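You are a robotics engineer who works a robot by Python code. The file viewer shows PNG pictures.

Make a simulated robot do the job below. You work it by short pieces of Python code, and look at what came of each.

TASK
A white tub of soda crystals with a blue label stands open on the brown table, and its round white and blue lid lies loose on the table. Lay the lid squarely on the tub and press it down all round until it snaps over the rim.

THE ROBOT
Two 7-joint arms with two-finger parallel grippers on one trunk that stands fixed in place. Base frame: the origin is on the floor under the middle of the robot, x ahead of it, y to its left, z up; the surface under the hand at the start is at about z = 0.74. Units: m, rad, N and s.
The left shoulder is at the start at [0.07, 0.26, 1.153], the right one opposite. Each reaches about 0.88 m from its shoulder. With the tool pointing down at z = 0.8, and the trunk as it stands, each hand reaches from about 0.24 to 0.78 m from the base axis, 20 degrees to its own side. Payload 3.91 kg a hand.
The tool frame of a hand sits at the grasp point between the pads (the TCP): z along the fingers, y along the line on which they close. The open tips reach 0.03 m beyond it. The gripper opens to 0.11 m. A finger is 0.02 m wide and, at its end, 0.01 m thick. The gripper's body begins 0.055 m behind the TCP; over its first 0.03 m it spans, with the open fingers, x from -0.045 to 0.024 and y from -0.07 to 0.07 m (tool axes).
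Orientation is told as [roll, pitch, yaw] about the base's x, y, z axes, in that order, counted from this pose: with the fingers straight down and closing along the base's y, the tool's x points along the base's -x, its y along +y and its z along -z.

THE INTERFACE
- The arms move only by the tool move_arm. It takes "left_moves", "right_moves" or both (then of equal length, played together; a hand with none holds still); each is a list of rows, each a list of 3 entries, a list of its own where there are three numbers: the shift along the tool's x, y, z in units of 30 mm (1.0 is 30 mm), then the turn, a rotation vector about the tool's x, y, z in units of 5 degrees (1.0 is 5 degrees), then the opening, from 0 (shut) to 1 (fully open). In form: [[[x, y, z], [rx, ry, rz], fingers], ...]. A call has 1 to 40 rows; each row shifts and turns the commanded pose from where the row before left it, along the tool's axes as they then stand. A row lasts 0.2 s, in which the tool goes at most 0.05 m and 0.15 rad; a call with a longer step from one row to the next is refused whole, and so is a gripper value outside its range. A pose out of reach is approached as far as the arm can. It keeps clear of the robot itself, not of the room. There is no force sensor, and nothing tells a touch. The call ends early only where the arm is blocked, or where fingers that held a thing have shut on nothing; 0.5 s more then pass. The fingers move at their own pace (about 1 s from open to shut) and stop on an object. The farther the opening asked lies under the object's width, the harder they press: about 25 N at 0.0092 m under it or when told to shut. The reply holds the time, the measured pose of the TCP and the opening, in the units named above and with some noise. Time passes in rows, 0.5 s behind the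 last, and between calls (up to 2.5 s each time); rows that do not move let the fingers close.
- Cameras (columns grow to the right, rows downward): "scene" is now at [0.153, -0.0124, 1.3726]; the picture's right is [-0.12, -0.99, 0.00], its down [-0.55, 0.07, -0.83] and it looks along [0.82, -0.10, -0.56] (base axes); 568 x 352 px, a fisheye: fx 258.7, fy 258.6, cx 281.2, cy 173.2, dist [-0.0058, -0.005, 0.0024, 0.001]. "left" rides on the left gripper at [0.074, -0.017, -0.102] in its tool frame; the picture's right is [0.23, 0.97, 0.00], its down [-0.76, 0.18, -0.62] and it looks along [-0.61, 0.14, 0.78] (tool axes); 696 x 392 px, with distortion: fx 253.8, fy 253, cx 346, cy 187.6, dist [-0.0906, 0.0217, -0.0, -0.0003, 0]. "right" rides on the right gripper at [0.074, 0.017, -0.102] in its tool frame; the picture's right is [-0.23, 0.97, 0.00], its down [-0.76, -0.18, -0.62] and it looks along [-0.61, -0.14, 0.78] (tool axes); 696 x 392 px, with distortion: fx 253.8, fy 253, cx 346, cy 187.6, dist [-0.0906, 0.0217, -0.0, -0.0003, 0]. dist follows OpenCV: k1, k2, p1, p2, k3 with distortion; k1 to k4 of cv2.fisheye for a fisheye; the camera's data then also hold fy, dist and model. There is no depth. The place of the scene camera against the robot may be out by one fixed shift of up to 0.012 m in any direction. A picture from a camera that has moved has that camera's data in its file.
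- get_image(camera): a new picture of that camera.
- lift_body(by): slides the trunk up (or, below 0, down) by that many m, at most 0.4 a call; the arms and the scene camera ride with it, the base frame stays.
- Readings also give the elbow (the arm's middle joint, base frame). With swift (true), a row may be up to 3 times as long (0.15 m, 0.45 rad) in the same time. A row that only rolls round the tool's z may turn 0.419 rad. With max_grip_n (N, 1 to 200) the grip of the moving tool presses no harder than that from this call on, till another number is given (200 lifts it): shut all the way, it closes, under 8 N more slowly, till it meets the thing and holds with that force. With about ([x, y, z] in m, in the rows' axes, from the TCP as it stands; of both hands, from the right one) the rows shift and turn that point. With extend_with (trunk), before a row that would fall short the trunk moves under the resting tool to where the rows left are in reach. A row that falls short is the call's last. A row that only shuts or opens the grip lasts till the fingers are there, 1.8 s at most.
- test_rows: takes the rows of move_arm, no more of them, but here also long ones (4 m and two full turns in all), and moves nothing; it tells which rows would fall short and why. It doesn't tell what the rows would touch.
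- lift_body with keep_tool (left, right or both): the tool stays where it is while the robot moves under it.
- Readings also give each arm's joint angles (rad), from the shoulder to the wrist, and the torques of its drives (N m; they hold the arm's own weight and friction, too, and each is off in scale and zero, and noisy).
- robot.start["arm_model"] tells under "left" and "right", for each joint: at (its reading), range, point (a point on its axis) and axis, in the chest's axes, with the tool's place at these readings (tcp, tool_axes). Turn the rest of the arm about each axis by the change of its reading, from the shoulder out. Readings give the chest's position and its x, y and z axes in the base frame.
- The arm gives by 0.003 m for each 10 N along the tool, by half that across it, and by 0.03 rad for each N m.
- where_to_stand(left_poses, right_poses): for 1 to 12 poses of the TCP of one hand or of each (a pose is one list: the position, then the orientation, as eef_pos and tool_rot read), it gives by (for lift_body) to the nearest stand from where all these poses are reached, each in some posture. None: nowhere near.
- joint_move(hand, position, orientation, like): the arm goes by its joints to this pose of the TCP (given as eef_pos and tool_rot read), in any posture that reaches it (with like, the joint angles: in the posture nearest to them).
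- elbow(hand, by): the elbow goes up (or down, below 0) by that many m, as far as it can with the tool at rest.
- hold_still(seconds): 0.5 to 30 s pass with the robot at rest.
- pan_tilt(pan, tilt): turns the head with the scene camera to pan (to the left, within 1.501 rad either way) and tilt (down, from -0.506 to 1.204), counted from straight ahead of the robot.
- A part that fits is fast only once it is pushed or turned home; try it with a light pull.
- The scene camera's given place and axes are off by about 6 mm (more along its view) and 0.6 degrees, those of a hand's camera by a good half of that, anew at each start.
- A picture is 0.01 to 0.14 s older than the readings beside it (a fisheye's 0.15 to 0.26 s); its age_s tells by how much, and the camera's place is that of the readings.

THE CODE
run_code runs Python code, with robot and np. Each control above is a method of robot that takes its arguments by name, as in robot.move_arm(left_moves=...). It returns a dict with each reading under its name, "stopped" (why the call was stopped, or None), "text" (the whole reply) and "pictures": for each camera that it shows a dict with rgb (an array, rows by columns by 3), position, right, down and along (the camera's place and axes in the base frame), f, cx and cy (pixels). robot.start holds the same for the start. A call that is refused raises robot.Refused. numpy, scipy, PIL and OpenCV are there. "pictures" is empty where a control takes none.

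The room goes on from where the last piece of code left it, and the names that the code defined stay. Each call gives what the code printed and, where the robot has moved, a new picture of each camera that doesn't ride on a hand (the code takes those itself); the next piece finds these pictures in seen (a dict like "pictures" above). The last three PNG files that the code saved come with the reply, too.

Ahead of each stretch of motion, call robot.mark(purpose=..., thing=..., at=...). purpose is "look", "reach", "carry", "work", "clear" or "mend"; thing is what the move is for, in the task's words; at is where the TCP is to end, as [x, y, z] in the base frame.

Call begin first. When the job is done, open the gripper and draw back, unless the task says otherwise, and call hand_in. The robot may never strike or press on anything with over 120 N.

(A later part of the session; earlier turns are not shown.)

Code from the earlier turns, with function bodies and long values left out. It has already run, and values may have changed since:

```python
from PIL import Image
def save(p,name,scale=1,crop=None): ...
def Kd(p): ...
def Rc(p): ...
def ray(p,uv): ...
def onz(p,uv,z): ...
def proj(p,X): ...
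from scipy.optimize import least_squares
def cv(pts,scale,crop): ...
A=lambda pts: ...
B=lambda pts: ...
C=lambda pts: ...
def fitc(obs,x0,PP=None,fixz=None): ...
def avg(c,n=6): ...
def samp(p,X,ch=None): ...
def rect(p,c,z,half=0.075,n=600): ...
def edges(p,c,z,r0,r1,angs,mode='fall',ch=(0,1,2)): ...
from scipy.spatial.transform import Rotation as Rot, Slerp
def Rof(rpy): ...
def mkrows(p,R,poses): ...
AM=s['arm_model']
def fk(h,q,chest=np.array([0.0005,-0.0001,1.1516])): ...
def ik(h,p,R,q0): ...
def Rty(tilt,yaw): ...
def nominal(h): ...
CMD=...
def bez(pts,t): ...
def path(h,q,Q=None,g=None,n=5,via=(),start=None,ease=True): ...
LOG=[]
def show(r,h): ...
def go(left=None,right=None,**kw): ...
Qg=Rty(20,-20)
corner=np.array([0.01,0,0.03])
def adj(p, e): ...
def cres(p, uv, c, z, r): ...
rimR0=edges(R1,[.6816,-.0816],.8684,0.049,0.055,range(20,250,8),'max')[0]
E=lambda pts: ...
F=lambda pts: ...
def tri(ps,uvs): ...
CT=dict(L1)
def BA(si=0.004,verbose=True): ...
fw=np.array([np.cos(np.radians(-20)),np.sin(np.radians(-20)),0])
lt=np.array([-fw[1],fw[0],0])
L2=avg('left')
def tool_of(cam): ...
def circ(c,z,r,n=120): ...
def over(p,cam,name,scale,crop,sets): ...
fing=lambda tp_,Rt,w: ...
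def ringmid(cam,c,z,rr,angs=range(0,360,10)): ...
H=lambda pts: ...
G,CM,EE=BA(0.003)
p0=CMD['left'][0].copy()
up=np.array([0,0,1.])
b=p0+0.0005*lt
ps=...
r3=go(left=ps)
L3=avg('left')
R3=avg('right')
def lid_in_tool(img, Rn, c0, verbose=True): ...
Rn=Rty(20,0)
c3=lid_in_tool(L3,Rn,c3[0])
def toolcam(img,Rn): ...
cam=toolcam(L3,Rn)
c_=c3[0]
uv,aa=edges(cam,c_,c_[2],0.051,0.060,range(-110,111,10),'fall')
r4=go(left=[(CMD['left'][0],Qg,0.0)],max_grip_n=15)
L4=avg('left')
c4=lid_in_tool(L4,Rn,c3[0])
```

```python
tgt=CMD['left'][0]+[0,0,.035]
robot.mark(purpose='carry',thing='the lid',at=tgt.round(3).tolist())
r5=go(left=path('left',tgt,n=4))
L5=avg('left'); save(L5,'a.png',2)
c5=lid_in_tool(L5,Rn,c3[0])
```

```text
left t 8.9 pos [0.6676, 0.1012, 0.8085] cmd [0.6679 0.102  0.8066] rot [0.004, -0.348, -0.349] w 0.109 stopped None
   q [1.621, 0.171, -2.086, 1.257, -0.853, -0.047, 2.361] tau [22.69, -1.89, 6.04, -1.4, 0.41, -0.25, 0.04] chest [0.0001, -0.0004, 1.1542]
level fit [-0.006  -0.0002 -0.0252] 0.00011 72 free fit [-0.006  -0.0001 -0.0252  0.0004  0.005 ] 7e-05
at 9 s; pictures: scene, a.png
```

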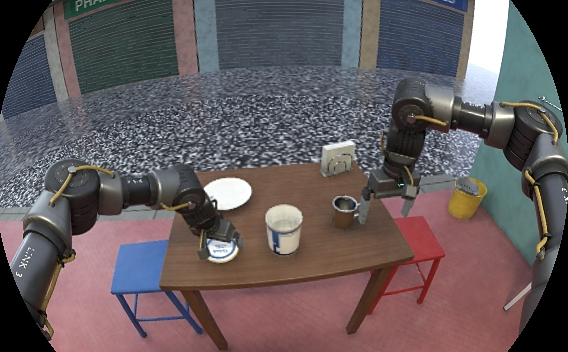

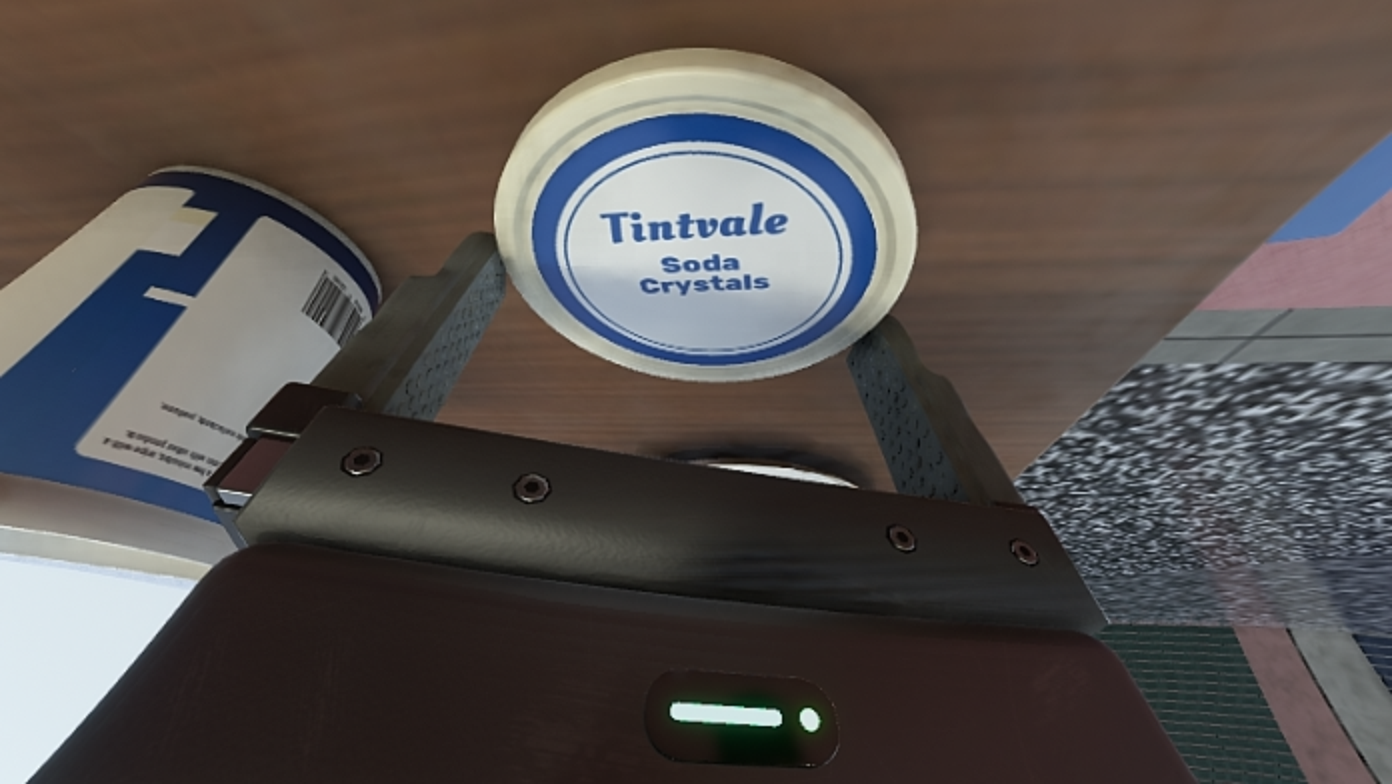

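```python
lid_t=Rn.T@c5[0]
Qp=Rty(20,-35)
tc=np.array([G['tx'],G['ty'],G['tz']])
tgt=tc+[0,0.001,0.033]-Qp@lid_t
p0=CMD['left'][0]
ps=path('left',tgt,Qp,n=13,via=[p0+[0,0,.135],tgt+[-.003,.06,.025]])
for q,Q,g in ps:
    l=q+Q@lid_t; print(round(np.linalg.norm(l[:2]-tc[:2]),3),round(l[2]-.008-tc[2],3),end=' | ')
t=robot.test_rows(left_moves=mkrows(*CMD['left'][:2],ps+[(tgt-[0,0,.04],Qp,0)]))['text'];print(t)
ok=all(np.linalg.norm((q+Q@lid_t-tc)[:2])>.14 or (q+Q@lid_t-tc)[2]>.02 for q,Q,g in ps)
if ok and t.startswith('every'):
    robot.mark(purpose='carry',thing='the lid',at=tgt.round(3).tolist())
    r6=go(left=ps)
    L6=avg('left'); save(L6,'a.png',4,(190,0,510,230))
    c6=lid_in_tool(L6,Rn,c3[0])
    R6=avg('right'); save(R6,'b.png',6,(490,80,696,240))
    S6=avg('scene'); save(S6,'c.png',12,(245,175,325,265))
```

```text
0.192 -0.083 | 0.191 -0.066 | 0.186 -0.042 | 0.175 -0.017 | 0.157 0.005 | 0.133 0.022 | 0.105 0.032 | 0.076 0.036 | 0.05 0.036 | 0.029 0.033 | 0.013 0.029 | 0.004 0.026 | 0.001 0.025 | every row is in reach
left t 11.9 pos [0.6775, 0.0152, 0.9289] cmd [ 0.6858 -0.0897  0.9214] rot [0.0, -0.348, -0.498] w 0.0492 stopped stopped in row 8 (left hand): the held thing left the tool; the commanded pose is now the measured one
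   q [1.819, -0.007, -2.039, 1.133, -0.963, 0.194, 2.311] tau [23.56, -0.87, 5.8, -2.69, 0.36, -0.09, 0.04] chest [0.0002, 0.0, 1.1529]
clock: 11.9
left_eef_pos: [0.6775, 0.0152, 0.9289]
left_tool_rot: [0.0, -0.348, -0.498]
left_gripper_width: 0.0492
left_joint angles: [1.819, -0.007, -2.039, 1.133, -0.963, 0.194, 2.311]
left_joint torques: [23.56, -0.87, 5.8, -2.69, 0.36, -0.09, 0.04]
left_elbow: [0.4414, 0.2288, 1.2373]
right_eef_pos: [0.5489, -0.3155, 0.9757]
right_tool_rot: [0.0, 0.002, 0.0]
right_gripper_width: 0.1098
right_joint angles: [1.937, 0.665, -1.89, 1.653, -1.459, 0.279, 2.527]
right_joint torques: [22.74, -2.85, 8.34, -2.54, 0.1, 0.08, 0.12]
right_elbow: [0.3699, -0.4731, 1.258]
left joints allow a turn about the tool's z of: [5.585, -1.047]
trunk travel left (down, up): [-0.663, 0.277]
chest position: [0.0002, 0.0, 1.1529]
chest axes: [[1.0, 0.0, -0.0003], [0.0, 1.0, -0.0001], [0.0003, 0.0001, 1.0]]
head pan, tilt: [-0.12, 0.592]
stopped in row 8 (left hand): the held thing left the tool; the commanded pose is now the measured one
level fit [-0.001   0.0039 -0.029 ] 0.00133 70 free fit [-0.0001  0.0043 -0.0305 -0.0353 -0.0024] 0.00125
at 13 s; pictures: scene, a.png, b.png, c.png
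```

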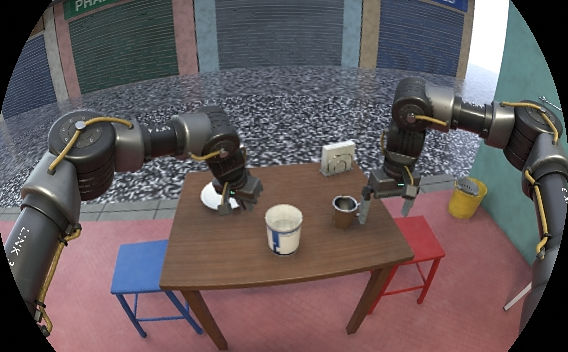

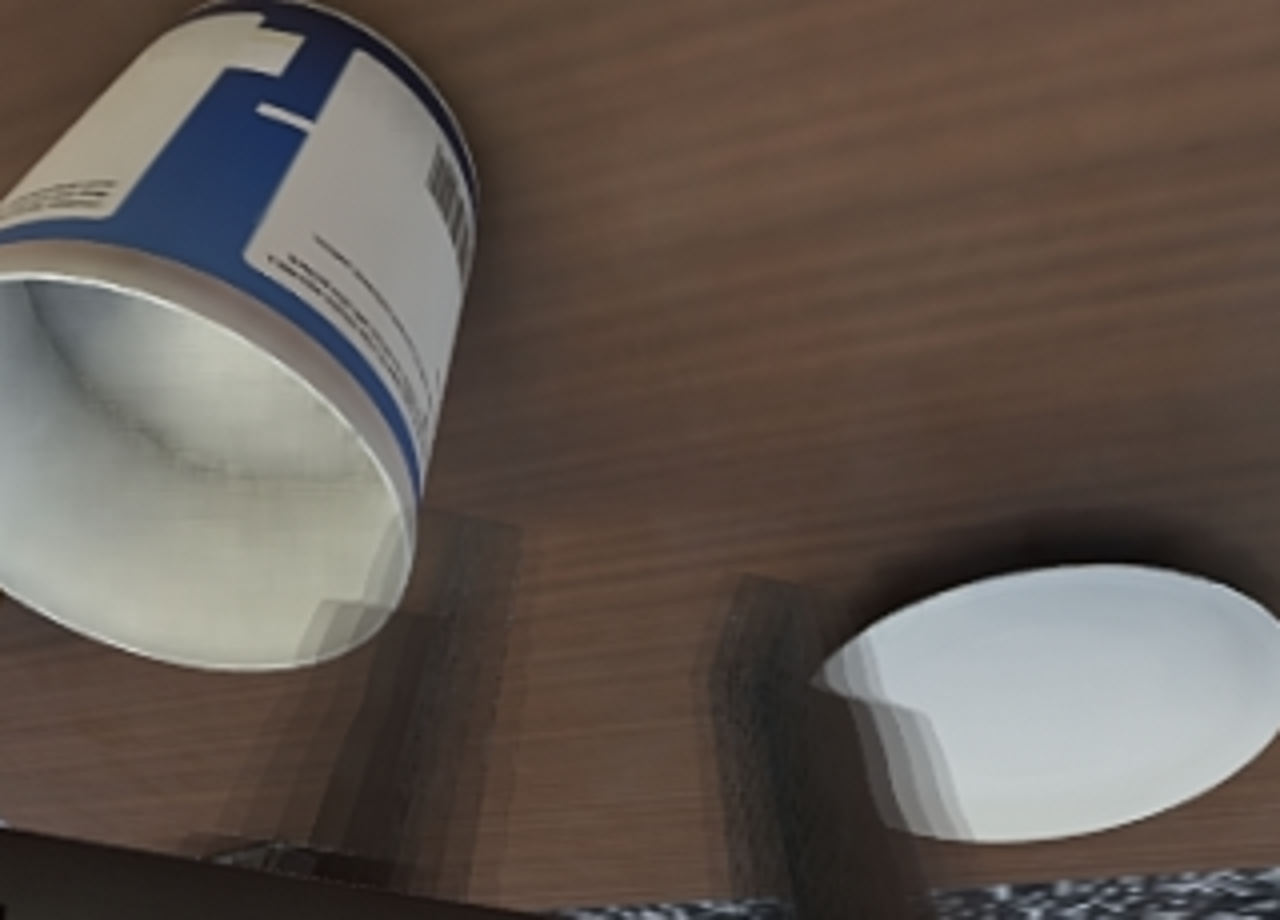

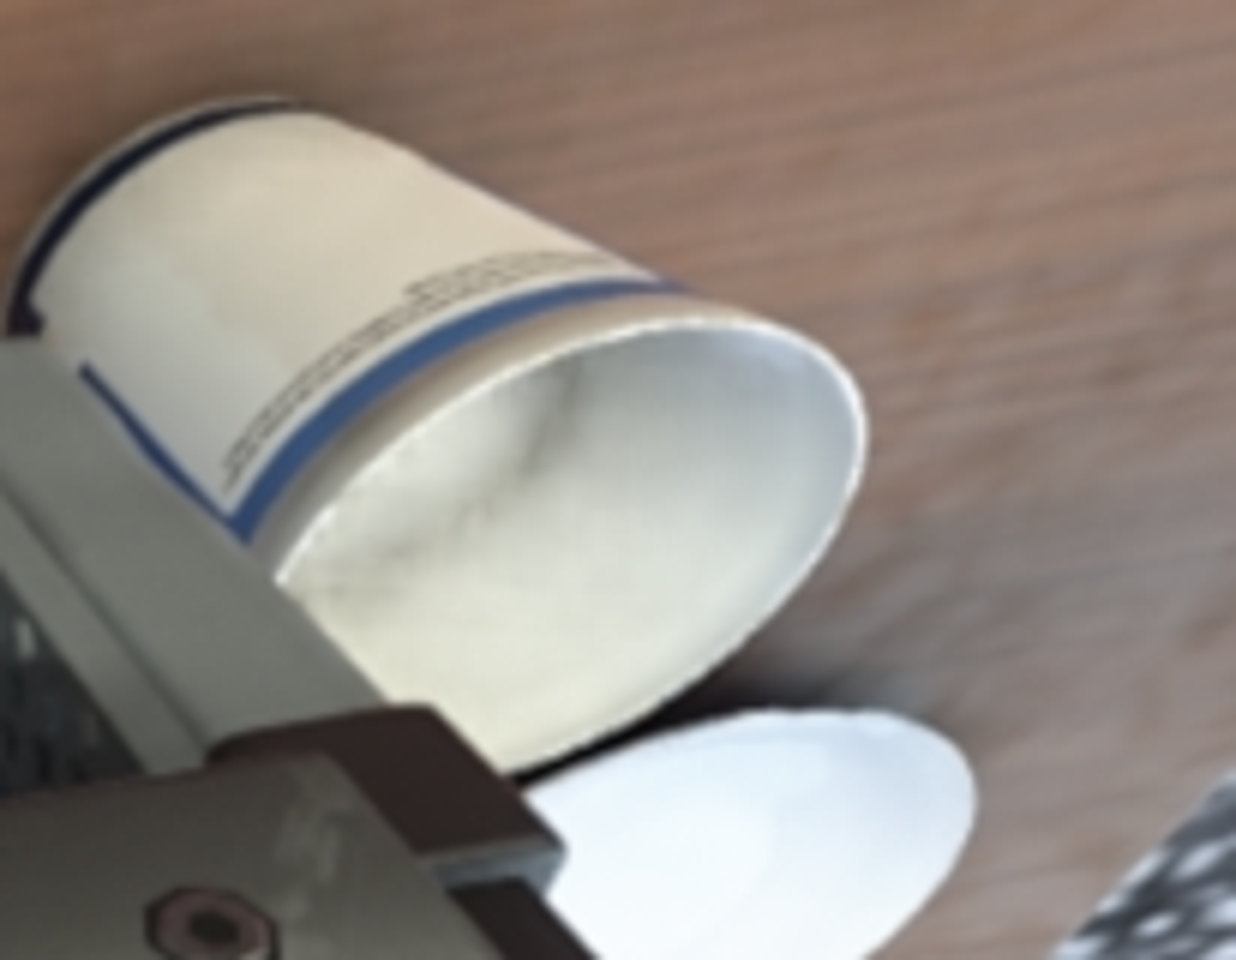

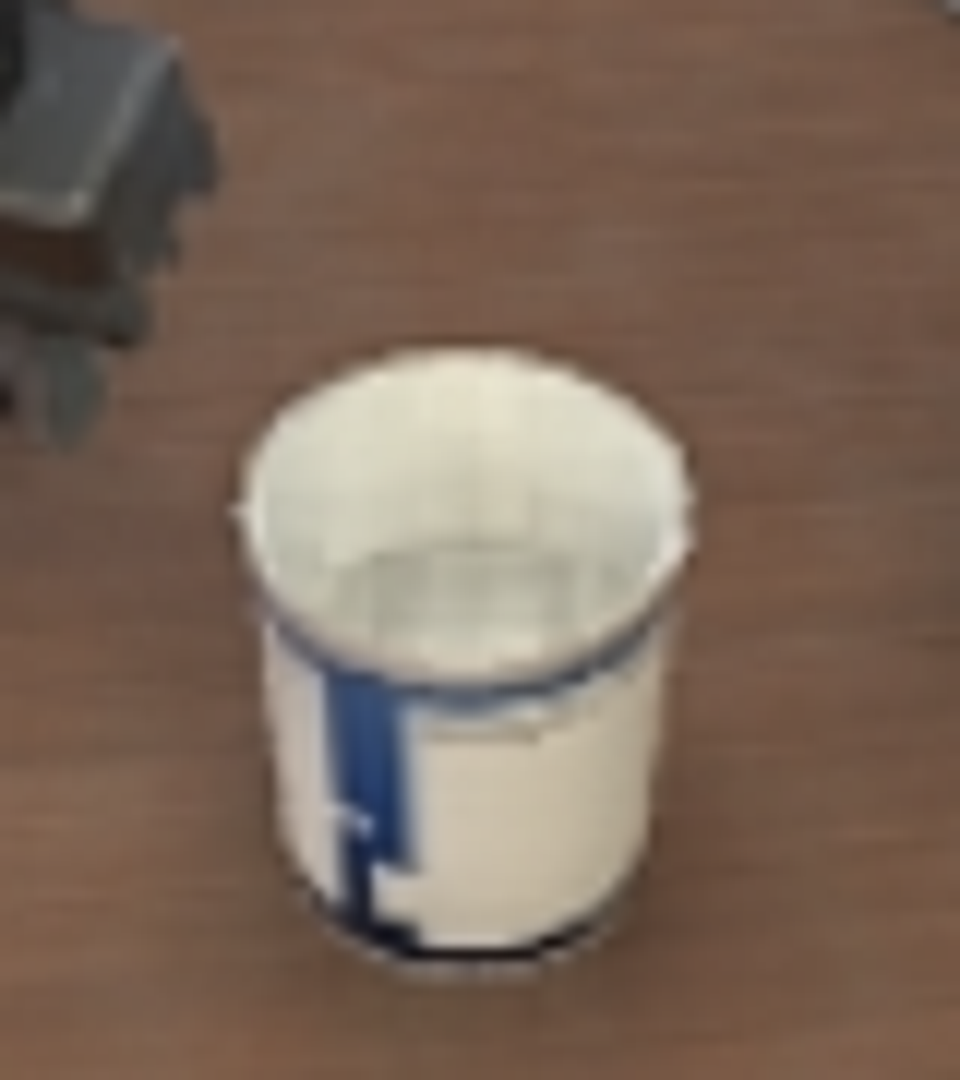

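```python
CMD['left']=[np.array(r6['left_eef_pos']),Rof(r6['left_tool_rot']),0.0]
L7=avg('left',3);R7=avg('right',3);S7=avg('scene',3)
save(L7,'a.png',2);save(R7,'b.png',2);save(S7,'c.png',2.5)
```

```text
at 13 s; pictures: a.png, b.png, c.png
```

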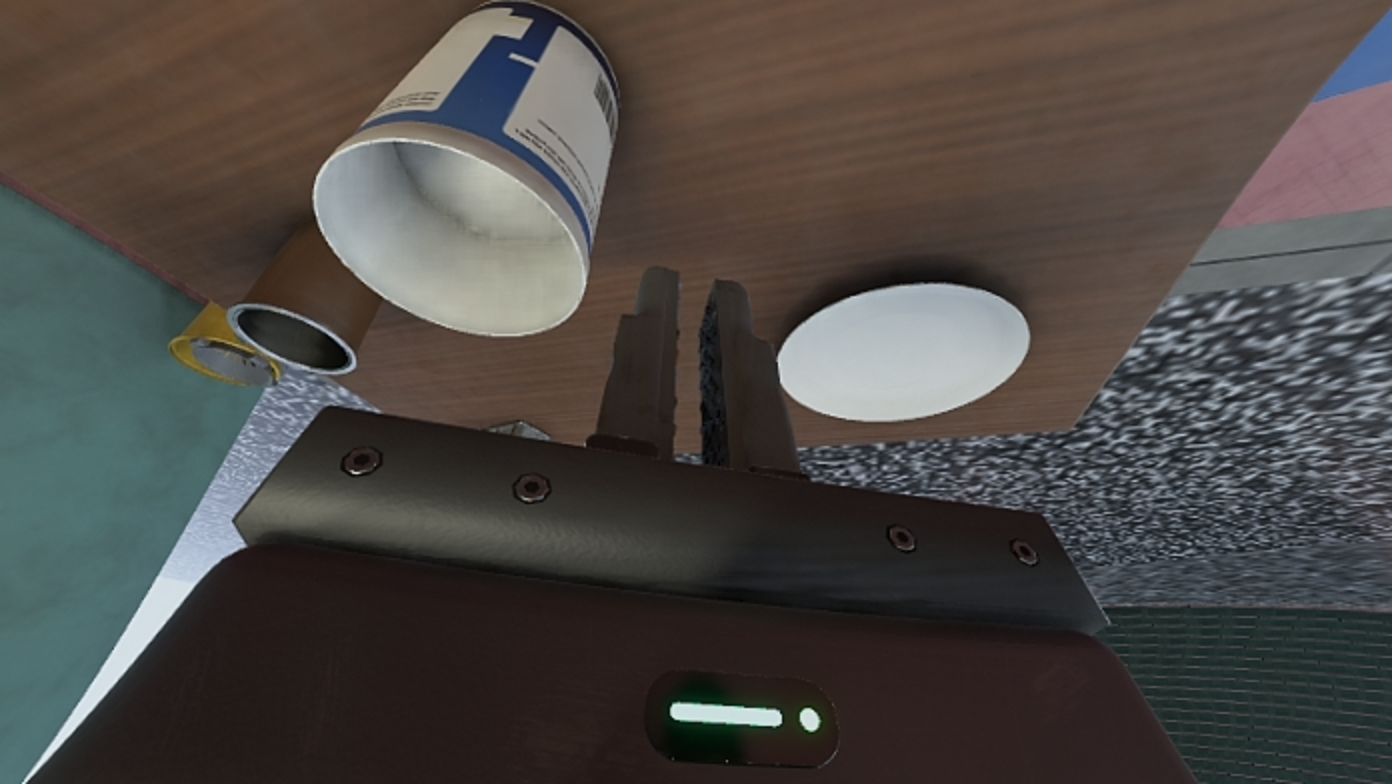

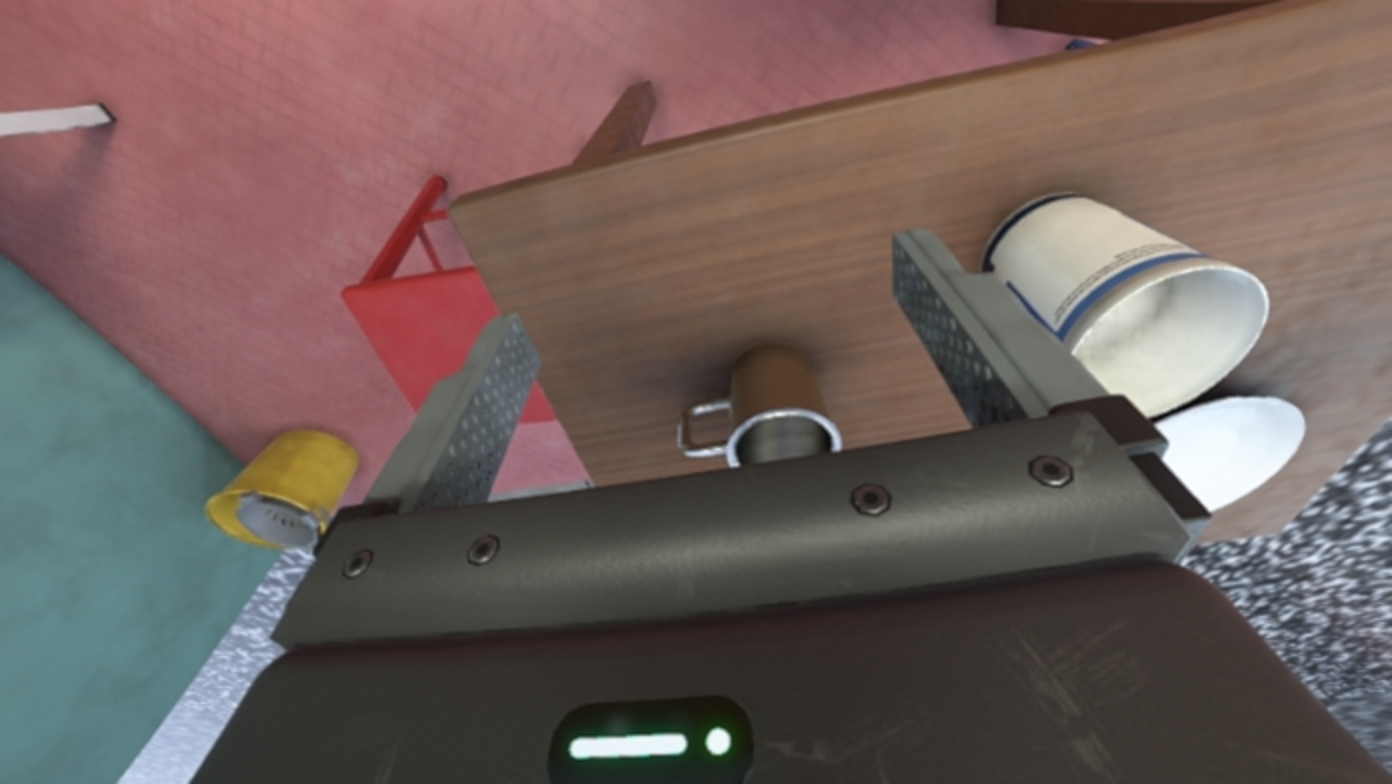

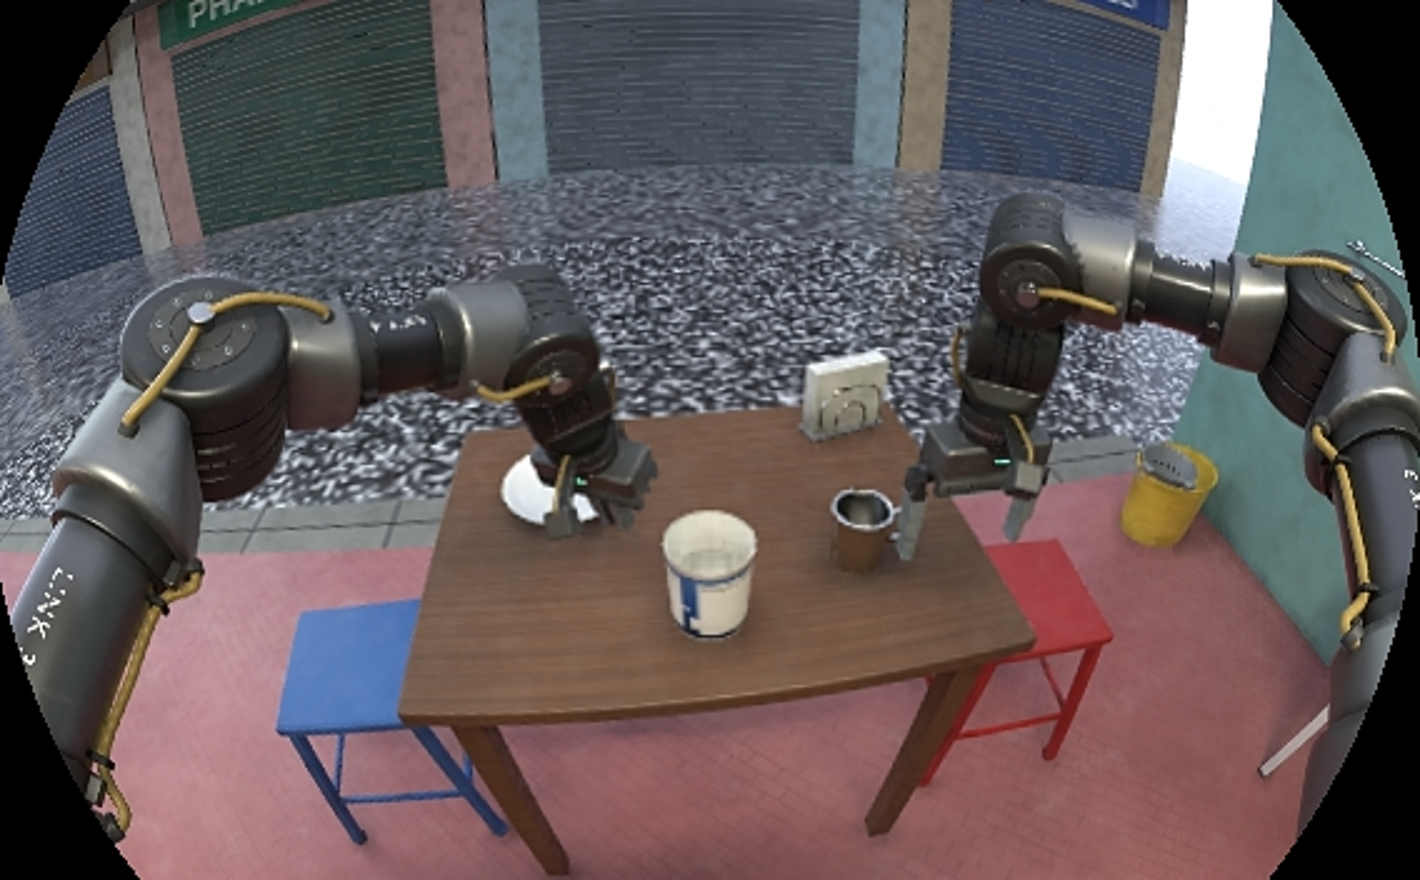

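```python
robot.mark(purpose='look',thing='the lid',at=CMD['left'][0].round(3).tolist())
r=robot.pan_tilt(pan=0.15,tilt=1.2)
S8=avg('scene',3); save(S8,'c.png',2.5); print({k:v for k,v in S8.items() if k not in('rgb','f32')})
```

```text
{'position': array([0.1121, 0.0092, 1.3206]), 'right': array([ 1.50776327e-01, -9.88567888e-01, -1.72627641e-04]), 'down': array([-0.92103504, -0.14041278, -0.36328874]), 'along': array([ 0.35911134,  0.05493434, -0.93167659]), 'f': 258.7, 'cx': 281.2, 'cy': 173.2, 'fy': 258.6, 'dist': array([-0.0058, -0.005 ,  0.0024,  0.001 ]), 'model': 'fisheye', 'age_s': 0.194}
at 15 s; pictures: scene, c.png
```

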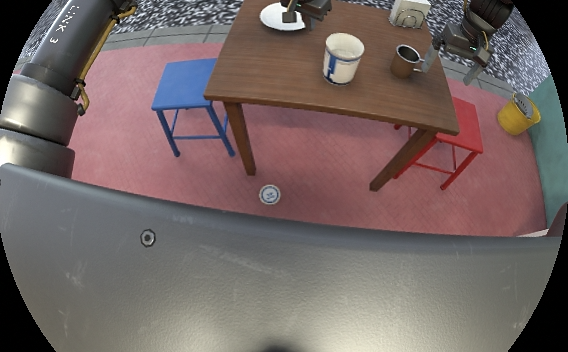

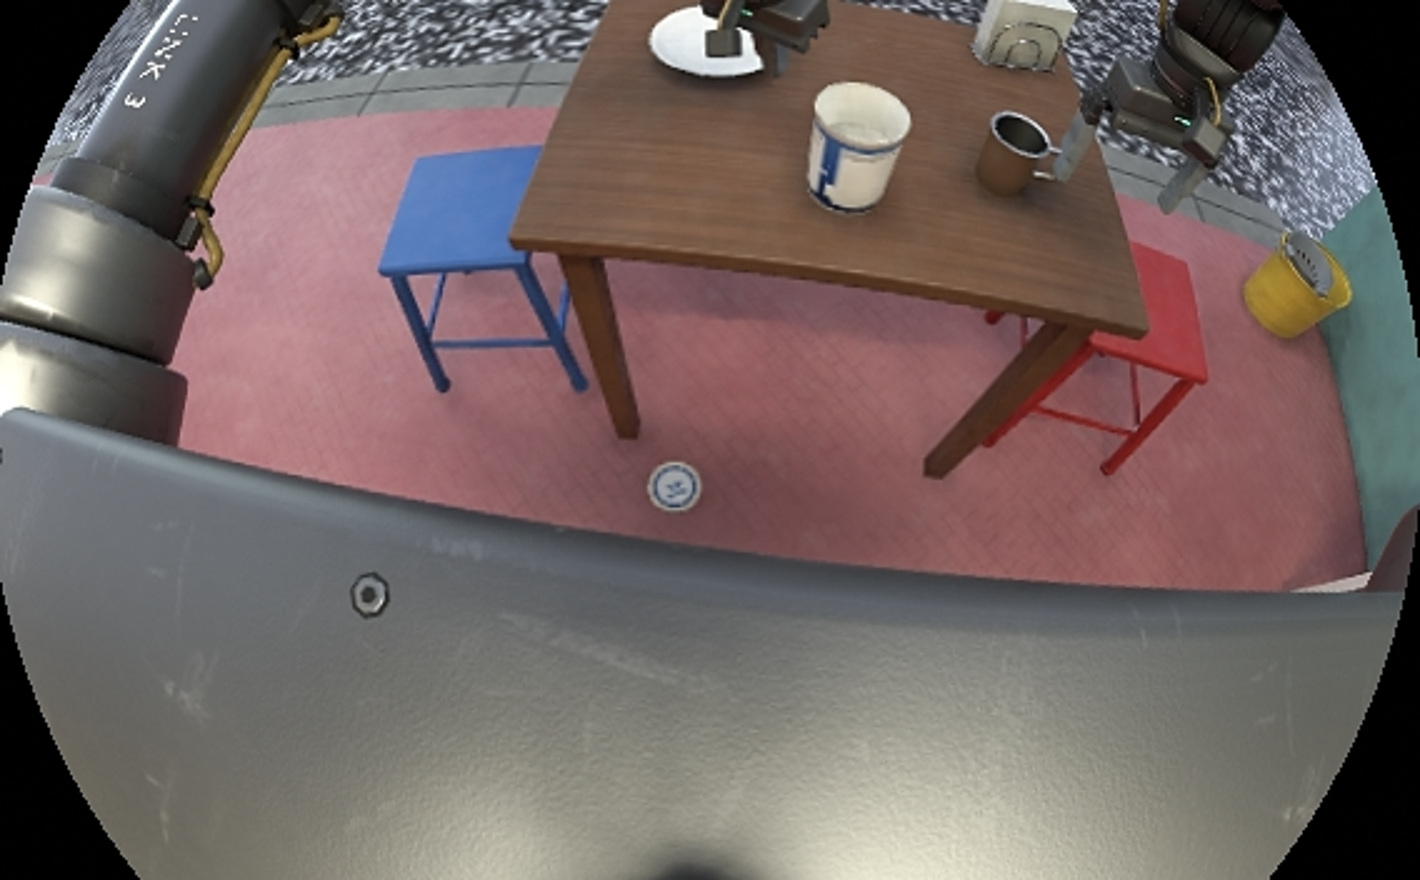

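```python
S8a=adj(S8,EE['S'])
fl=onz(S8a,[(674.5/2.5-.3,486.5/2.5-.3)],0.008)[0]; print('floor lid',fl,onz(S8,[(674.5/2.5-.3,486.5/2.5-.3)],0.008))
print('legs',onz(S8a,np.array([(620,438),(640,437),(925,474),(941,479)])/2.5,0))
def polar(cam,c_):
    a=np.radians(np.arange(0,360,.25)); rs=np.linspace(.008,.031,24)
    X=np.stack([c_[0]+np.outer(np.cos(a),rs),c_[1]+np.outer(np.sin(a),rs),np.full((len(a),len(rs)),c_[2])],-1)
    v=samp(cam,X.reshape(-1,3)); v=(v[:,0]/(v[:,2]+1)).reshape(len(a),-1); return np.nan_to_num(v-np.nanmean(v,0))
def relrot(a,b):
    cc=np.fft.ifft(np.fft.fft(b,axis=0)*np.conj(np.fft.fft(a,axis=0)),axis=0).real.sum(1); return (np.argmax(cc)*.25+180)%360-180
c2=lid_in_tool(L2,Rn,Rn@corner+[-.0107,0,-.0115],False)
pol2=polar(toolcam(L2,Rn),c2[0])
for im,cc in [(L3,c3),(L4,c4),(L5,c5)]: print(relrot(pol2,polar(toolcam(im,Rn),cc[0])),cc[1].round(5))
Image.fromarray(np.hstack([rect(toolcam(im,Rn),cc[0],cc[0][2],.065,520) for im,cc in [(L2,c2),(L3,c3),(L5,c5)]])).save('a.png')
rimR7=edges(adj(R7,EE['R']),tc,tc[2],0.048,0.054,range(20,250,8),'max')[0]
print(fitc({'a':rimR7},[*tc,.05],{'a':CM['R0']},tc[2]),fitc({'a':rimR0},[*tc,.05],{'a':CM['R0']},tc[2]))
L7a=adj(L7,EE['L'])
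rimL7=edges(L7a,tc,tc[2],0.047,0.055,range(0,360,8),'max')[0]
print(fitc({'a':rimL7},[*tc,.05],{'a':L7a},tc[2]))
over(L7,L7a,'b.png',7,(145,50,315,180),[(circ(tc,tc[2],G['tr']),(255,0,0))])
Image.fromarray(rect(S8a,fl,.008,.08,600)).save('c.png')
for tilt,yaw in [(20,-20),(20,0),(20,20),(20,-45)]:
    print(tilt,yaw,robot.where_to_stand(left_poses=[[fl[0],fl[1],0.03,0,-np.radians(tilt),np.radians(yaw)]])['text'])
print(robot.where_to_stand(right_poses=[[fl[0],fl[1],0.03,0,0,0.7]])['text'])
```

```text
floor lid [0.48577177 0.1203279  0.008     ] [[0.49015139 0.12973605 0.008     ]]
legs [[ 0.57779589  0.25411688  0.        ]
 [ 0.58636641  0.21110005  0.        ]
 [ 0.58881082 -0.42291618  0.        ]
 [ 0.58199482 -0.46154299  0.        ]]
0.25 [-0.00611 -0.00011 -0.02519  0.00033  0.00468]
0.25 [-0.00603 -0.0001  -0.02518  0.00062  0.00505]
0.25 [-0.00603 -0.00011 -0.02519  0.00045  0.00497]
(array([ 0.6801, -0.0871,  0.8631,  0.0504]), np.float64(0.00036)) (array([ 0.6803, -0.0871,  0.8631,  0.0505]), np.float64(0.0003))
(array([ 0.6807, -0.0873,  0.8631,  0.0506]), np.float64(0.00025))
20 -20 by: -0.6
20 0 by: -0.6
20 20 by: -0.6
20 -45 by: -0.6
by: None
at 15 s; pictures: scene, a.png, b.png, c.png
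```

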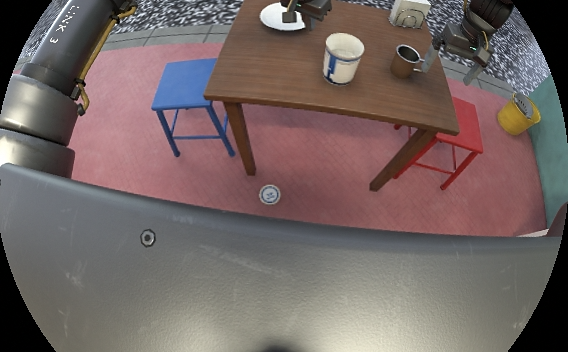

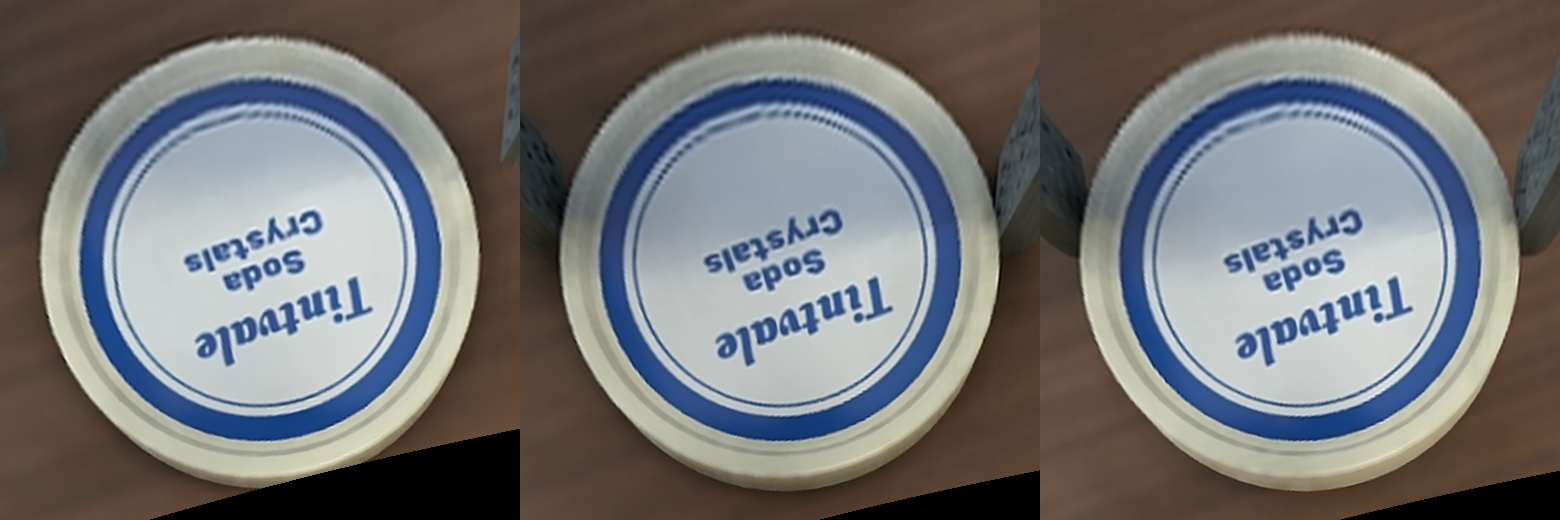

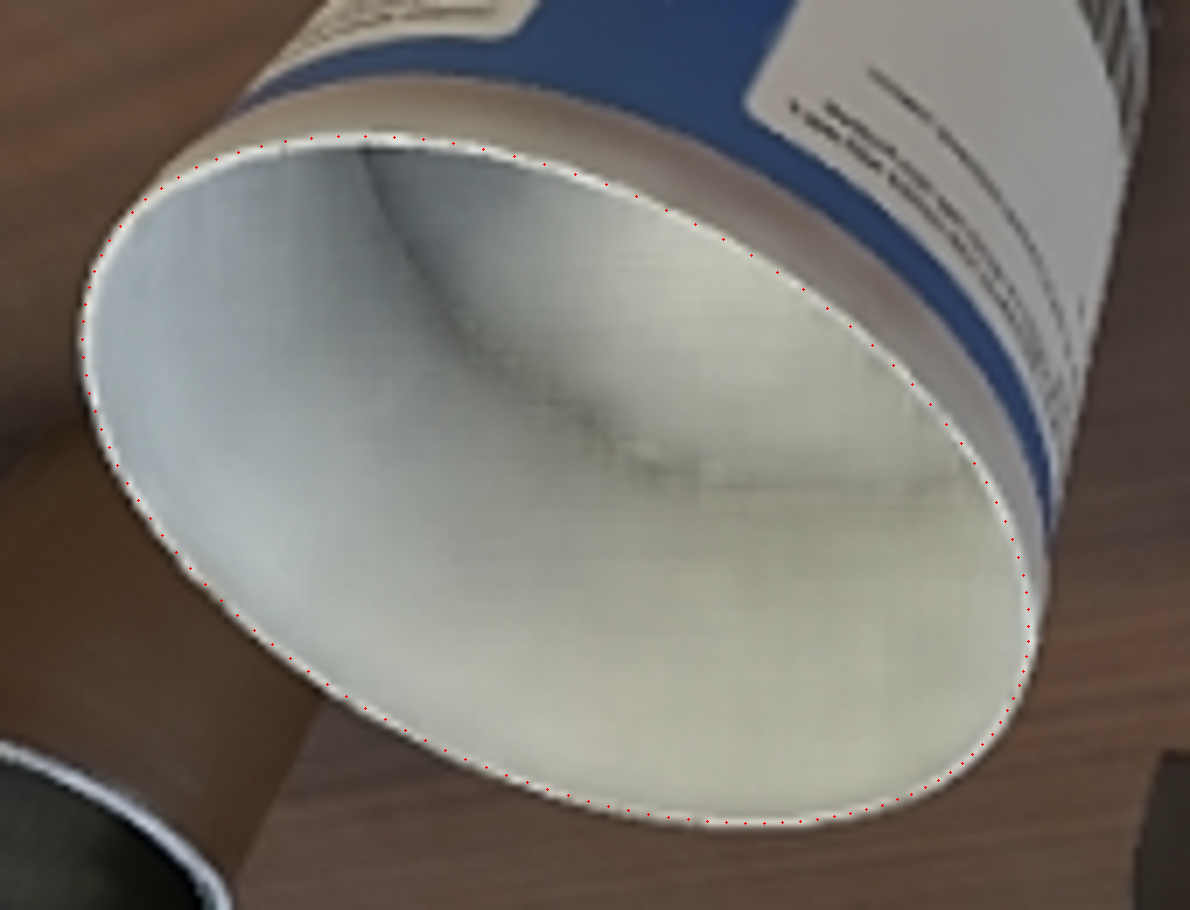

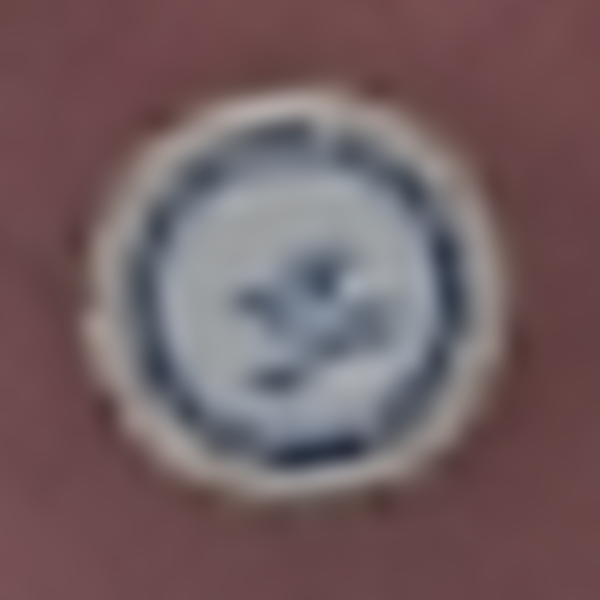

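```python
print('stool legs',onz(S8a,np.array([(443,388),(580,388),(1107,470),(989,443)])/2.5,0).round(2).tolist())
print('white leg',onz(CM['S0'],np.array([(1010,618)])/2,0), onz(S8a,np.array([(1295,590)])/2.5,0))
Qf=Rty(20,-5)
tl=np.array([0.45,0.125,0.76]); trr=np.array([0.41,-0.32,0.976])
psl=path('left',tl,Qf,1.0,n=13,via=[[0.45,0.125,0.95]])
psr=path('right',trr,n=13)
print([q.round(3).tolist() for q,_,_ in psl])
print(robot.test_rows(left_moves=mkrows(*CMD['left'][:2],psl),right_moves=mkrows(*CMD['right'][:2],psr))['text'])
print(robot.test_rows(left_moves=mkrows(*CMD['left'][:2],psl+[([.48,.12,.65],Qf,1)]))['text'])
def pts(h,q,chest=np.array([0.0005,-0.0001,1.1516])):
    m=AM[h]; T=np.eye(4); o=[]
    for a,pt,ax,qq in zip(m['at'],m['point'],m['axis'],q):
        o.append(T[:3,:3]@pt+T[:3,3]+chest)
        ax=np.array(ax)/np.linalg.norm(ax); Rm=Rot.from_rotvec(ax*(qq-a)).as_matrix()
        Ti=np.eye(4);Ti[:3,:3]=Rm;Ti[:3,3]=pt-Rm@pt; T=T@Ti
    return np.array(o).round(3)
for h,t_,Q in [('left',tl,Qf),('left',[.48,.12,.65],Qf),('right',trr,Rof([0,0,0]))]:
    q,e=ik(h,t_,Q,r6[h+'_joint angles']); print(h,q,e,pts(h,q)[3:].tolist())
```

```text
stool legs [[0.64, 0.7, 0.0], [0.68, 0.37, 0.0], [0.66, -0.92, 0.0], [0.68, -0.58, 0.0]]
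white leg [[ 0.34937325 -1.54765943  0.        ]] [[ 0.38128191 -1.65466174  0.        ]]
[[0.67, 0.019, 0.93], [0.649, 0.029, 0.931], [0.62, 0.043, 0.931], [0.586, 0.059, 0.928], [0.552, 0.076, 0.92], [0.521, 0.091, 0.906], [0.495, 0.104, 0.887], [0.475, 0.113, 0.862], [0.462, 0.119, 0.835], [0.454, 0.123, 0.808], [0.451, 0.125, 0.783], [0.45, 0.125, 0.766], [0.45, 0.125, 0.76]]
left hand would fall short: row 8, 9, 10 (row 8: joint 5, 7 at its end (1 is at the shoulder); short by 0.033 m and 0.052 rad; another posture of the arm reaches the last pose; with extend_with the robot looks for a place from which the rows are in reach)
left hand would fall short: row 8, 9, 10, 11, 12, 13 (row 8: joint 5, 7 at its end (1 is at the shoulder); short by 0.033 m and 0.052 rad; another posture of the arm reaches the last pose; with extend_with the robot looks for a place from which the rows are in reach)
left [ 1.2   0.42 -1.59  2.04 -1.46 -0.71  3.  ] 0.0026 [[0.404, 0.386, 1.021], [0.421, 0.153, 1.01], [0.392, 0.146, 0.939], [0.409, 0.14, 0.887]]
left [ 1.34  0.22 -2.21  1.71 -0.82 -0.65  2.89] 0.0 [[0.431, 0.318, 1.048], [0.437, 0.135, 0.903], [0.415, 0.125, 0.83], [0.433, 0.123, 0.778]]
right [ 2.03  0.89 -1.85  2.29 -1.45  0.27  2.95] 0.0 [[0.308, -0.535, 1.26], [0.39, -0.317, 1.24], [0.41, -0.321, 1.165], [0.41, -0.321, 1.11]]
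at 15 s; pictures: scene
```

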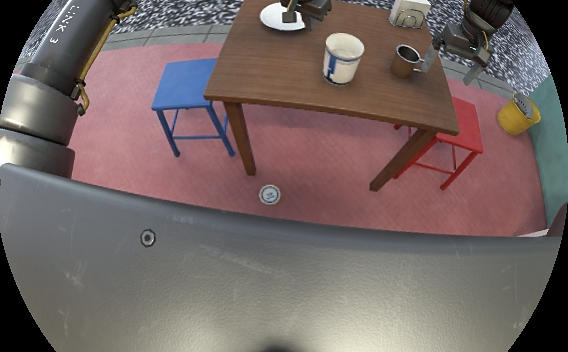

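```python
Qf=Rty(20,-32)
tl=np.array([0.45,0.13,0.76])
psl=path('left',tl,Qf,1.0,n=13,via=[[0.45,0.13,0.93]])
t=robot.test_rows(left_moves=mkrows(*CMD['left'][:2],psl),right_moves=mkrows(*CMD['right'][:2],psr))['text']; print(t)
print(robot.test_rows(left_moves=mkrows(*CMD['left'][:2],psl+[([.48,.12,.65],Qf,1)]))['text'])
if t.startswith('every'):
    robot.mark(purpose='mend',thing='the lid',at=[0.483,0.122,0.1])
    r=go(left=psl,right=psr); print(r['left_elbow'],r['right_elbow'])
    L9=avg('left',3); save(L9,'a.png',2)
    R9=avg('right',3); save(R9,'b.png',2)
```

```text
every row is in reach
every row is in reach
left t 17.8 pos [0.4483, 0.1283, 0.7588] cmd [0.45 0.13 0.76] rot [0.002, -0.354, -0.561] w 0.1099 stopped None
   q [1.536, 0.4, -2.122, 2.087, -0.878, -0.6, 2.543] tau [18.34, -0.91, 6.23, 2.66, 0.32, -0.2, 0.14] chest [0.0001, -0.0001, 1.1525]
right t 17.8 pos [0.4112, -0.3195, 0.9753] cmd [ 0.41  -0.32   0.976] rot [0.0, 0.0, 0.0] w 0.1098 stopped None
   q [2.185, 0.845, -2.087, 2.29, -1.283, 0.272, 2.951] tau [16.68, -5.94, 7.42, -3.29, 0.21, 0.09, 0.13] chest [0.0001, -0.0001, 1.1525]
[0.428, 0.3817, 1.1215] [0.3005, -0.5267, 1.2945]
at 18 s; pictures: scene, a.png, b.png
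```

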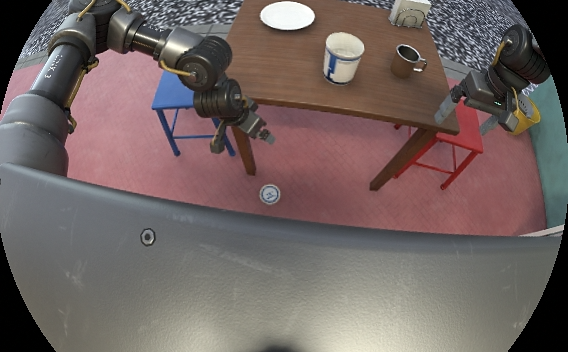

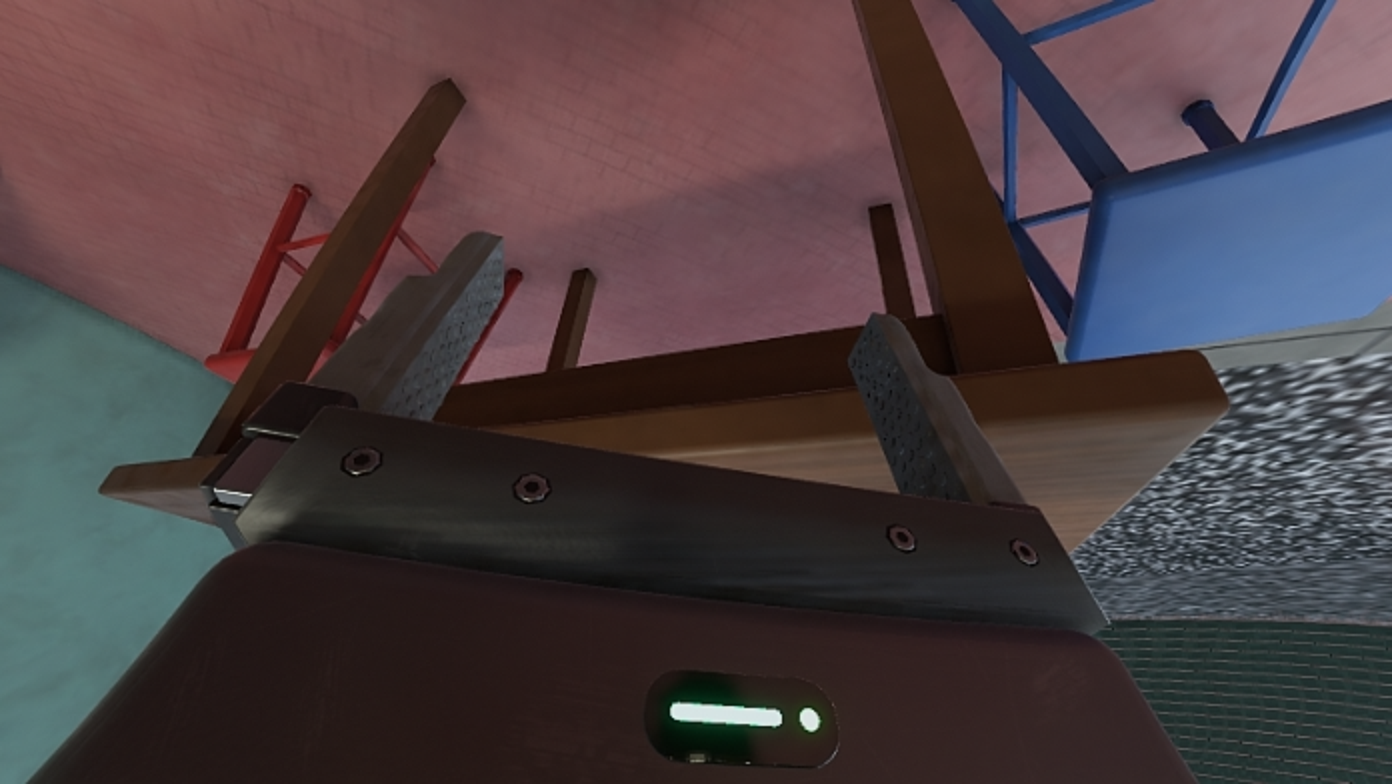

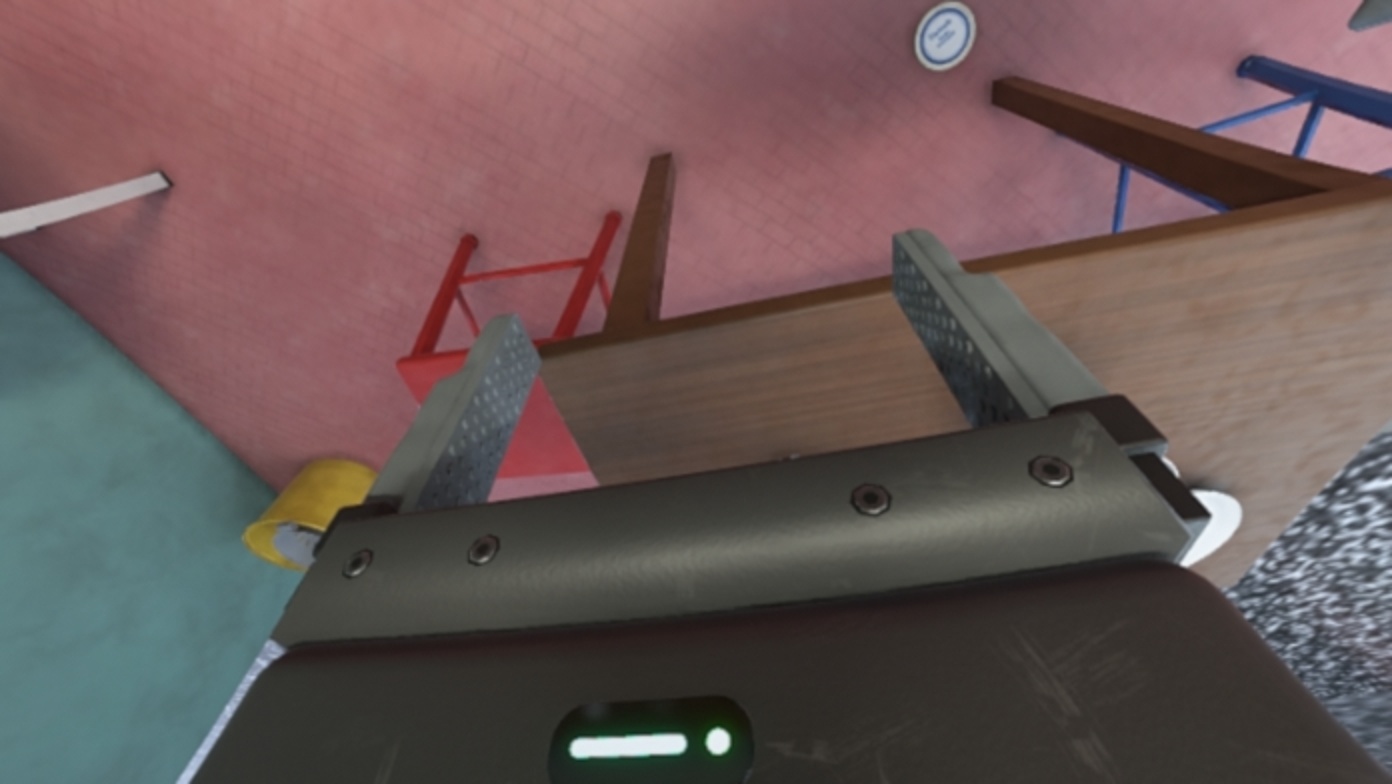

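```python
def lift(by):
    z0=robot_last_chest[0]
    r=robot.lift_body(by=by); LOG.append(r)
    for h in CMD: CMD[h][0]=CMD[h][0]+[0,0,by]; show(r,h)
    if r['stopped']: print(r['text'])
    return r
robot_last_chest=[0]
robot.mark(purpose='mend',thing='the lid',at=[0.45,0.13,0.125])
r=lift(-0.4)
if not r['stopped']: r=lift(-0.235)
r10=r
L10=avg('left'); save(L10,'a.png',2)
R10=avg('right',3); save(R10,'b.png',2)
```

```text
left t 23.2 pos [0.4492, 0.1288, 0.3597] cmd [0.45 0.13 0.36] rot [0.002, -0.354, -0.561] w 0.1099 stopped None
   q [1.546, 0.394, -2.138, 2.087, -0.86, -0.597, 2.543] tau [17.48, -1.57, 5.56, 2.13, 0.44, -0.38, 0.02] chest [0.0001, 0.0011, 0.7528]
right t 23.2 pos [0.4112, -0.3192, 0.5759] cmd [ 0.41  -0.32   0.576] rot [0.0, 0.0, 0.002] w 0.1098 stopped None
   q [2.201, 0.84, -2.108, 2.288, -1.269, 0.276, 2.95] tau [16.18, -5.36, 7.27, -2.52, 0.29, -0.1, 0.21] chest [0.0001, 0.0011, 0.7528]
left t 26.3 pos [0.4479, 0.1287, 0.1252] cmd [0.45  0.13  0.125] rot [0.002, -0.354, -0.561] w 0.1099 stopped None
   q [1.548, 0.394, -2.138, 2.089, -0.862, -0.597, 2.548] tau [17.26, -1.03, 5.97, 2.09, 0.42, -0.26, 0.07] chest [-0.0003, -0.0006, 0.5157]
right t 26.3 pos [0.4091, -0.3188, 0.3429] cmd [ 0.41  -0.32   0.341] rot [0.0, 0.0, 0.002] w 0.1098 stopped None
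   q [2.199, 0.841, -2.101, 2.29, -1.272, 0.278, 2.951] tau [16.27, -4.93, 7.49, -3.32, 0.12, 0.03, 0.13] chest [-0.0003, -0.0006, 0.5157]
at 26 s; pictures: scene, a.png, b.png
```

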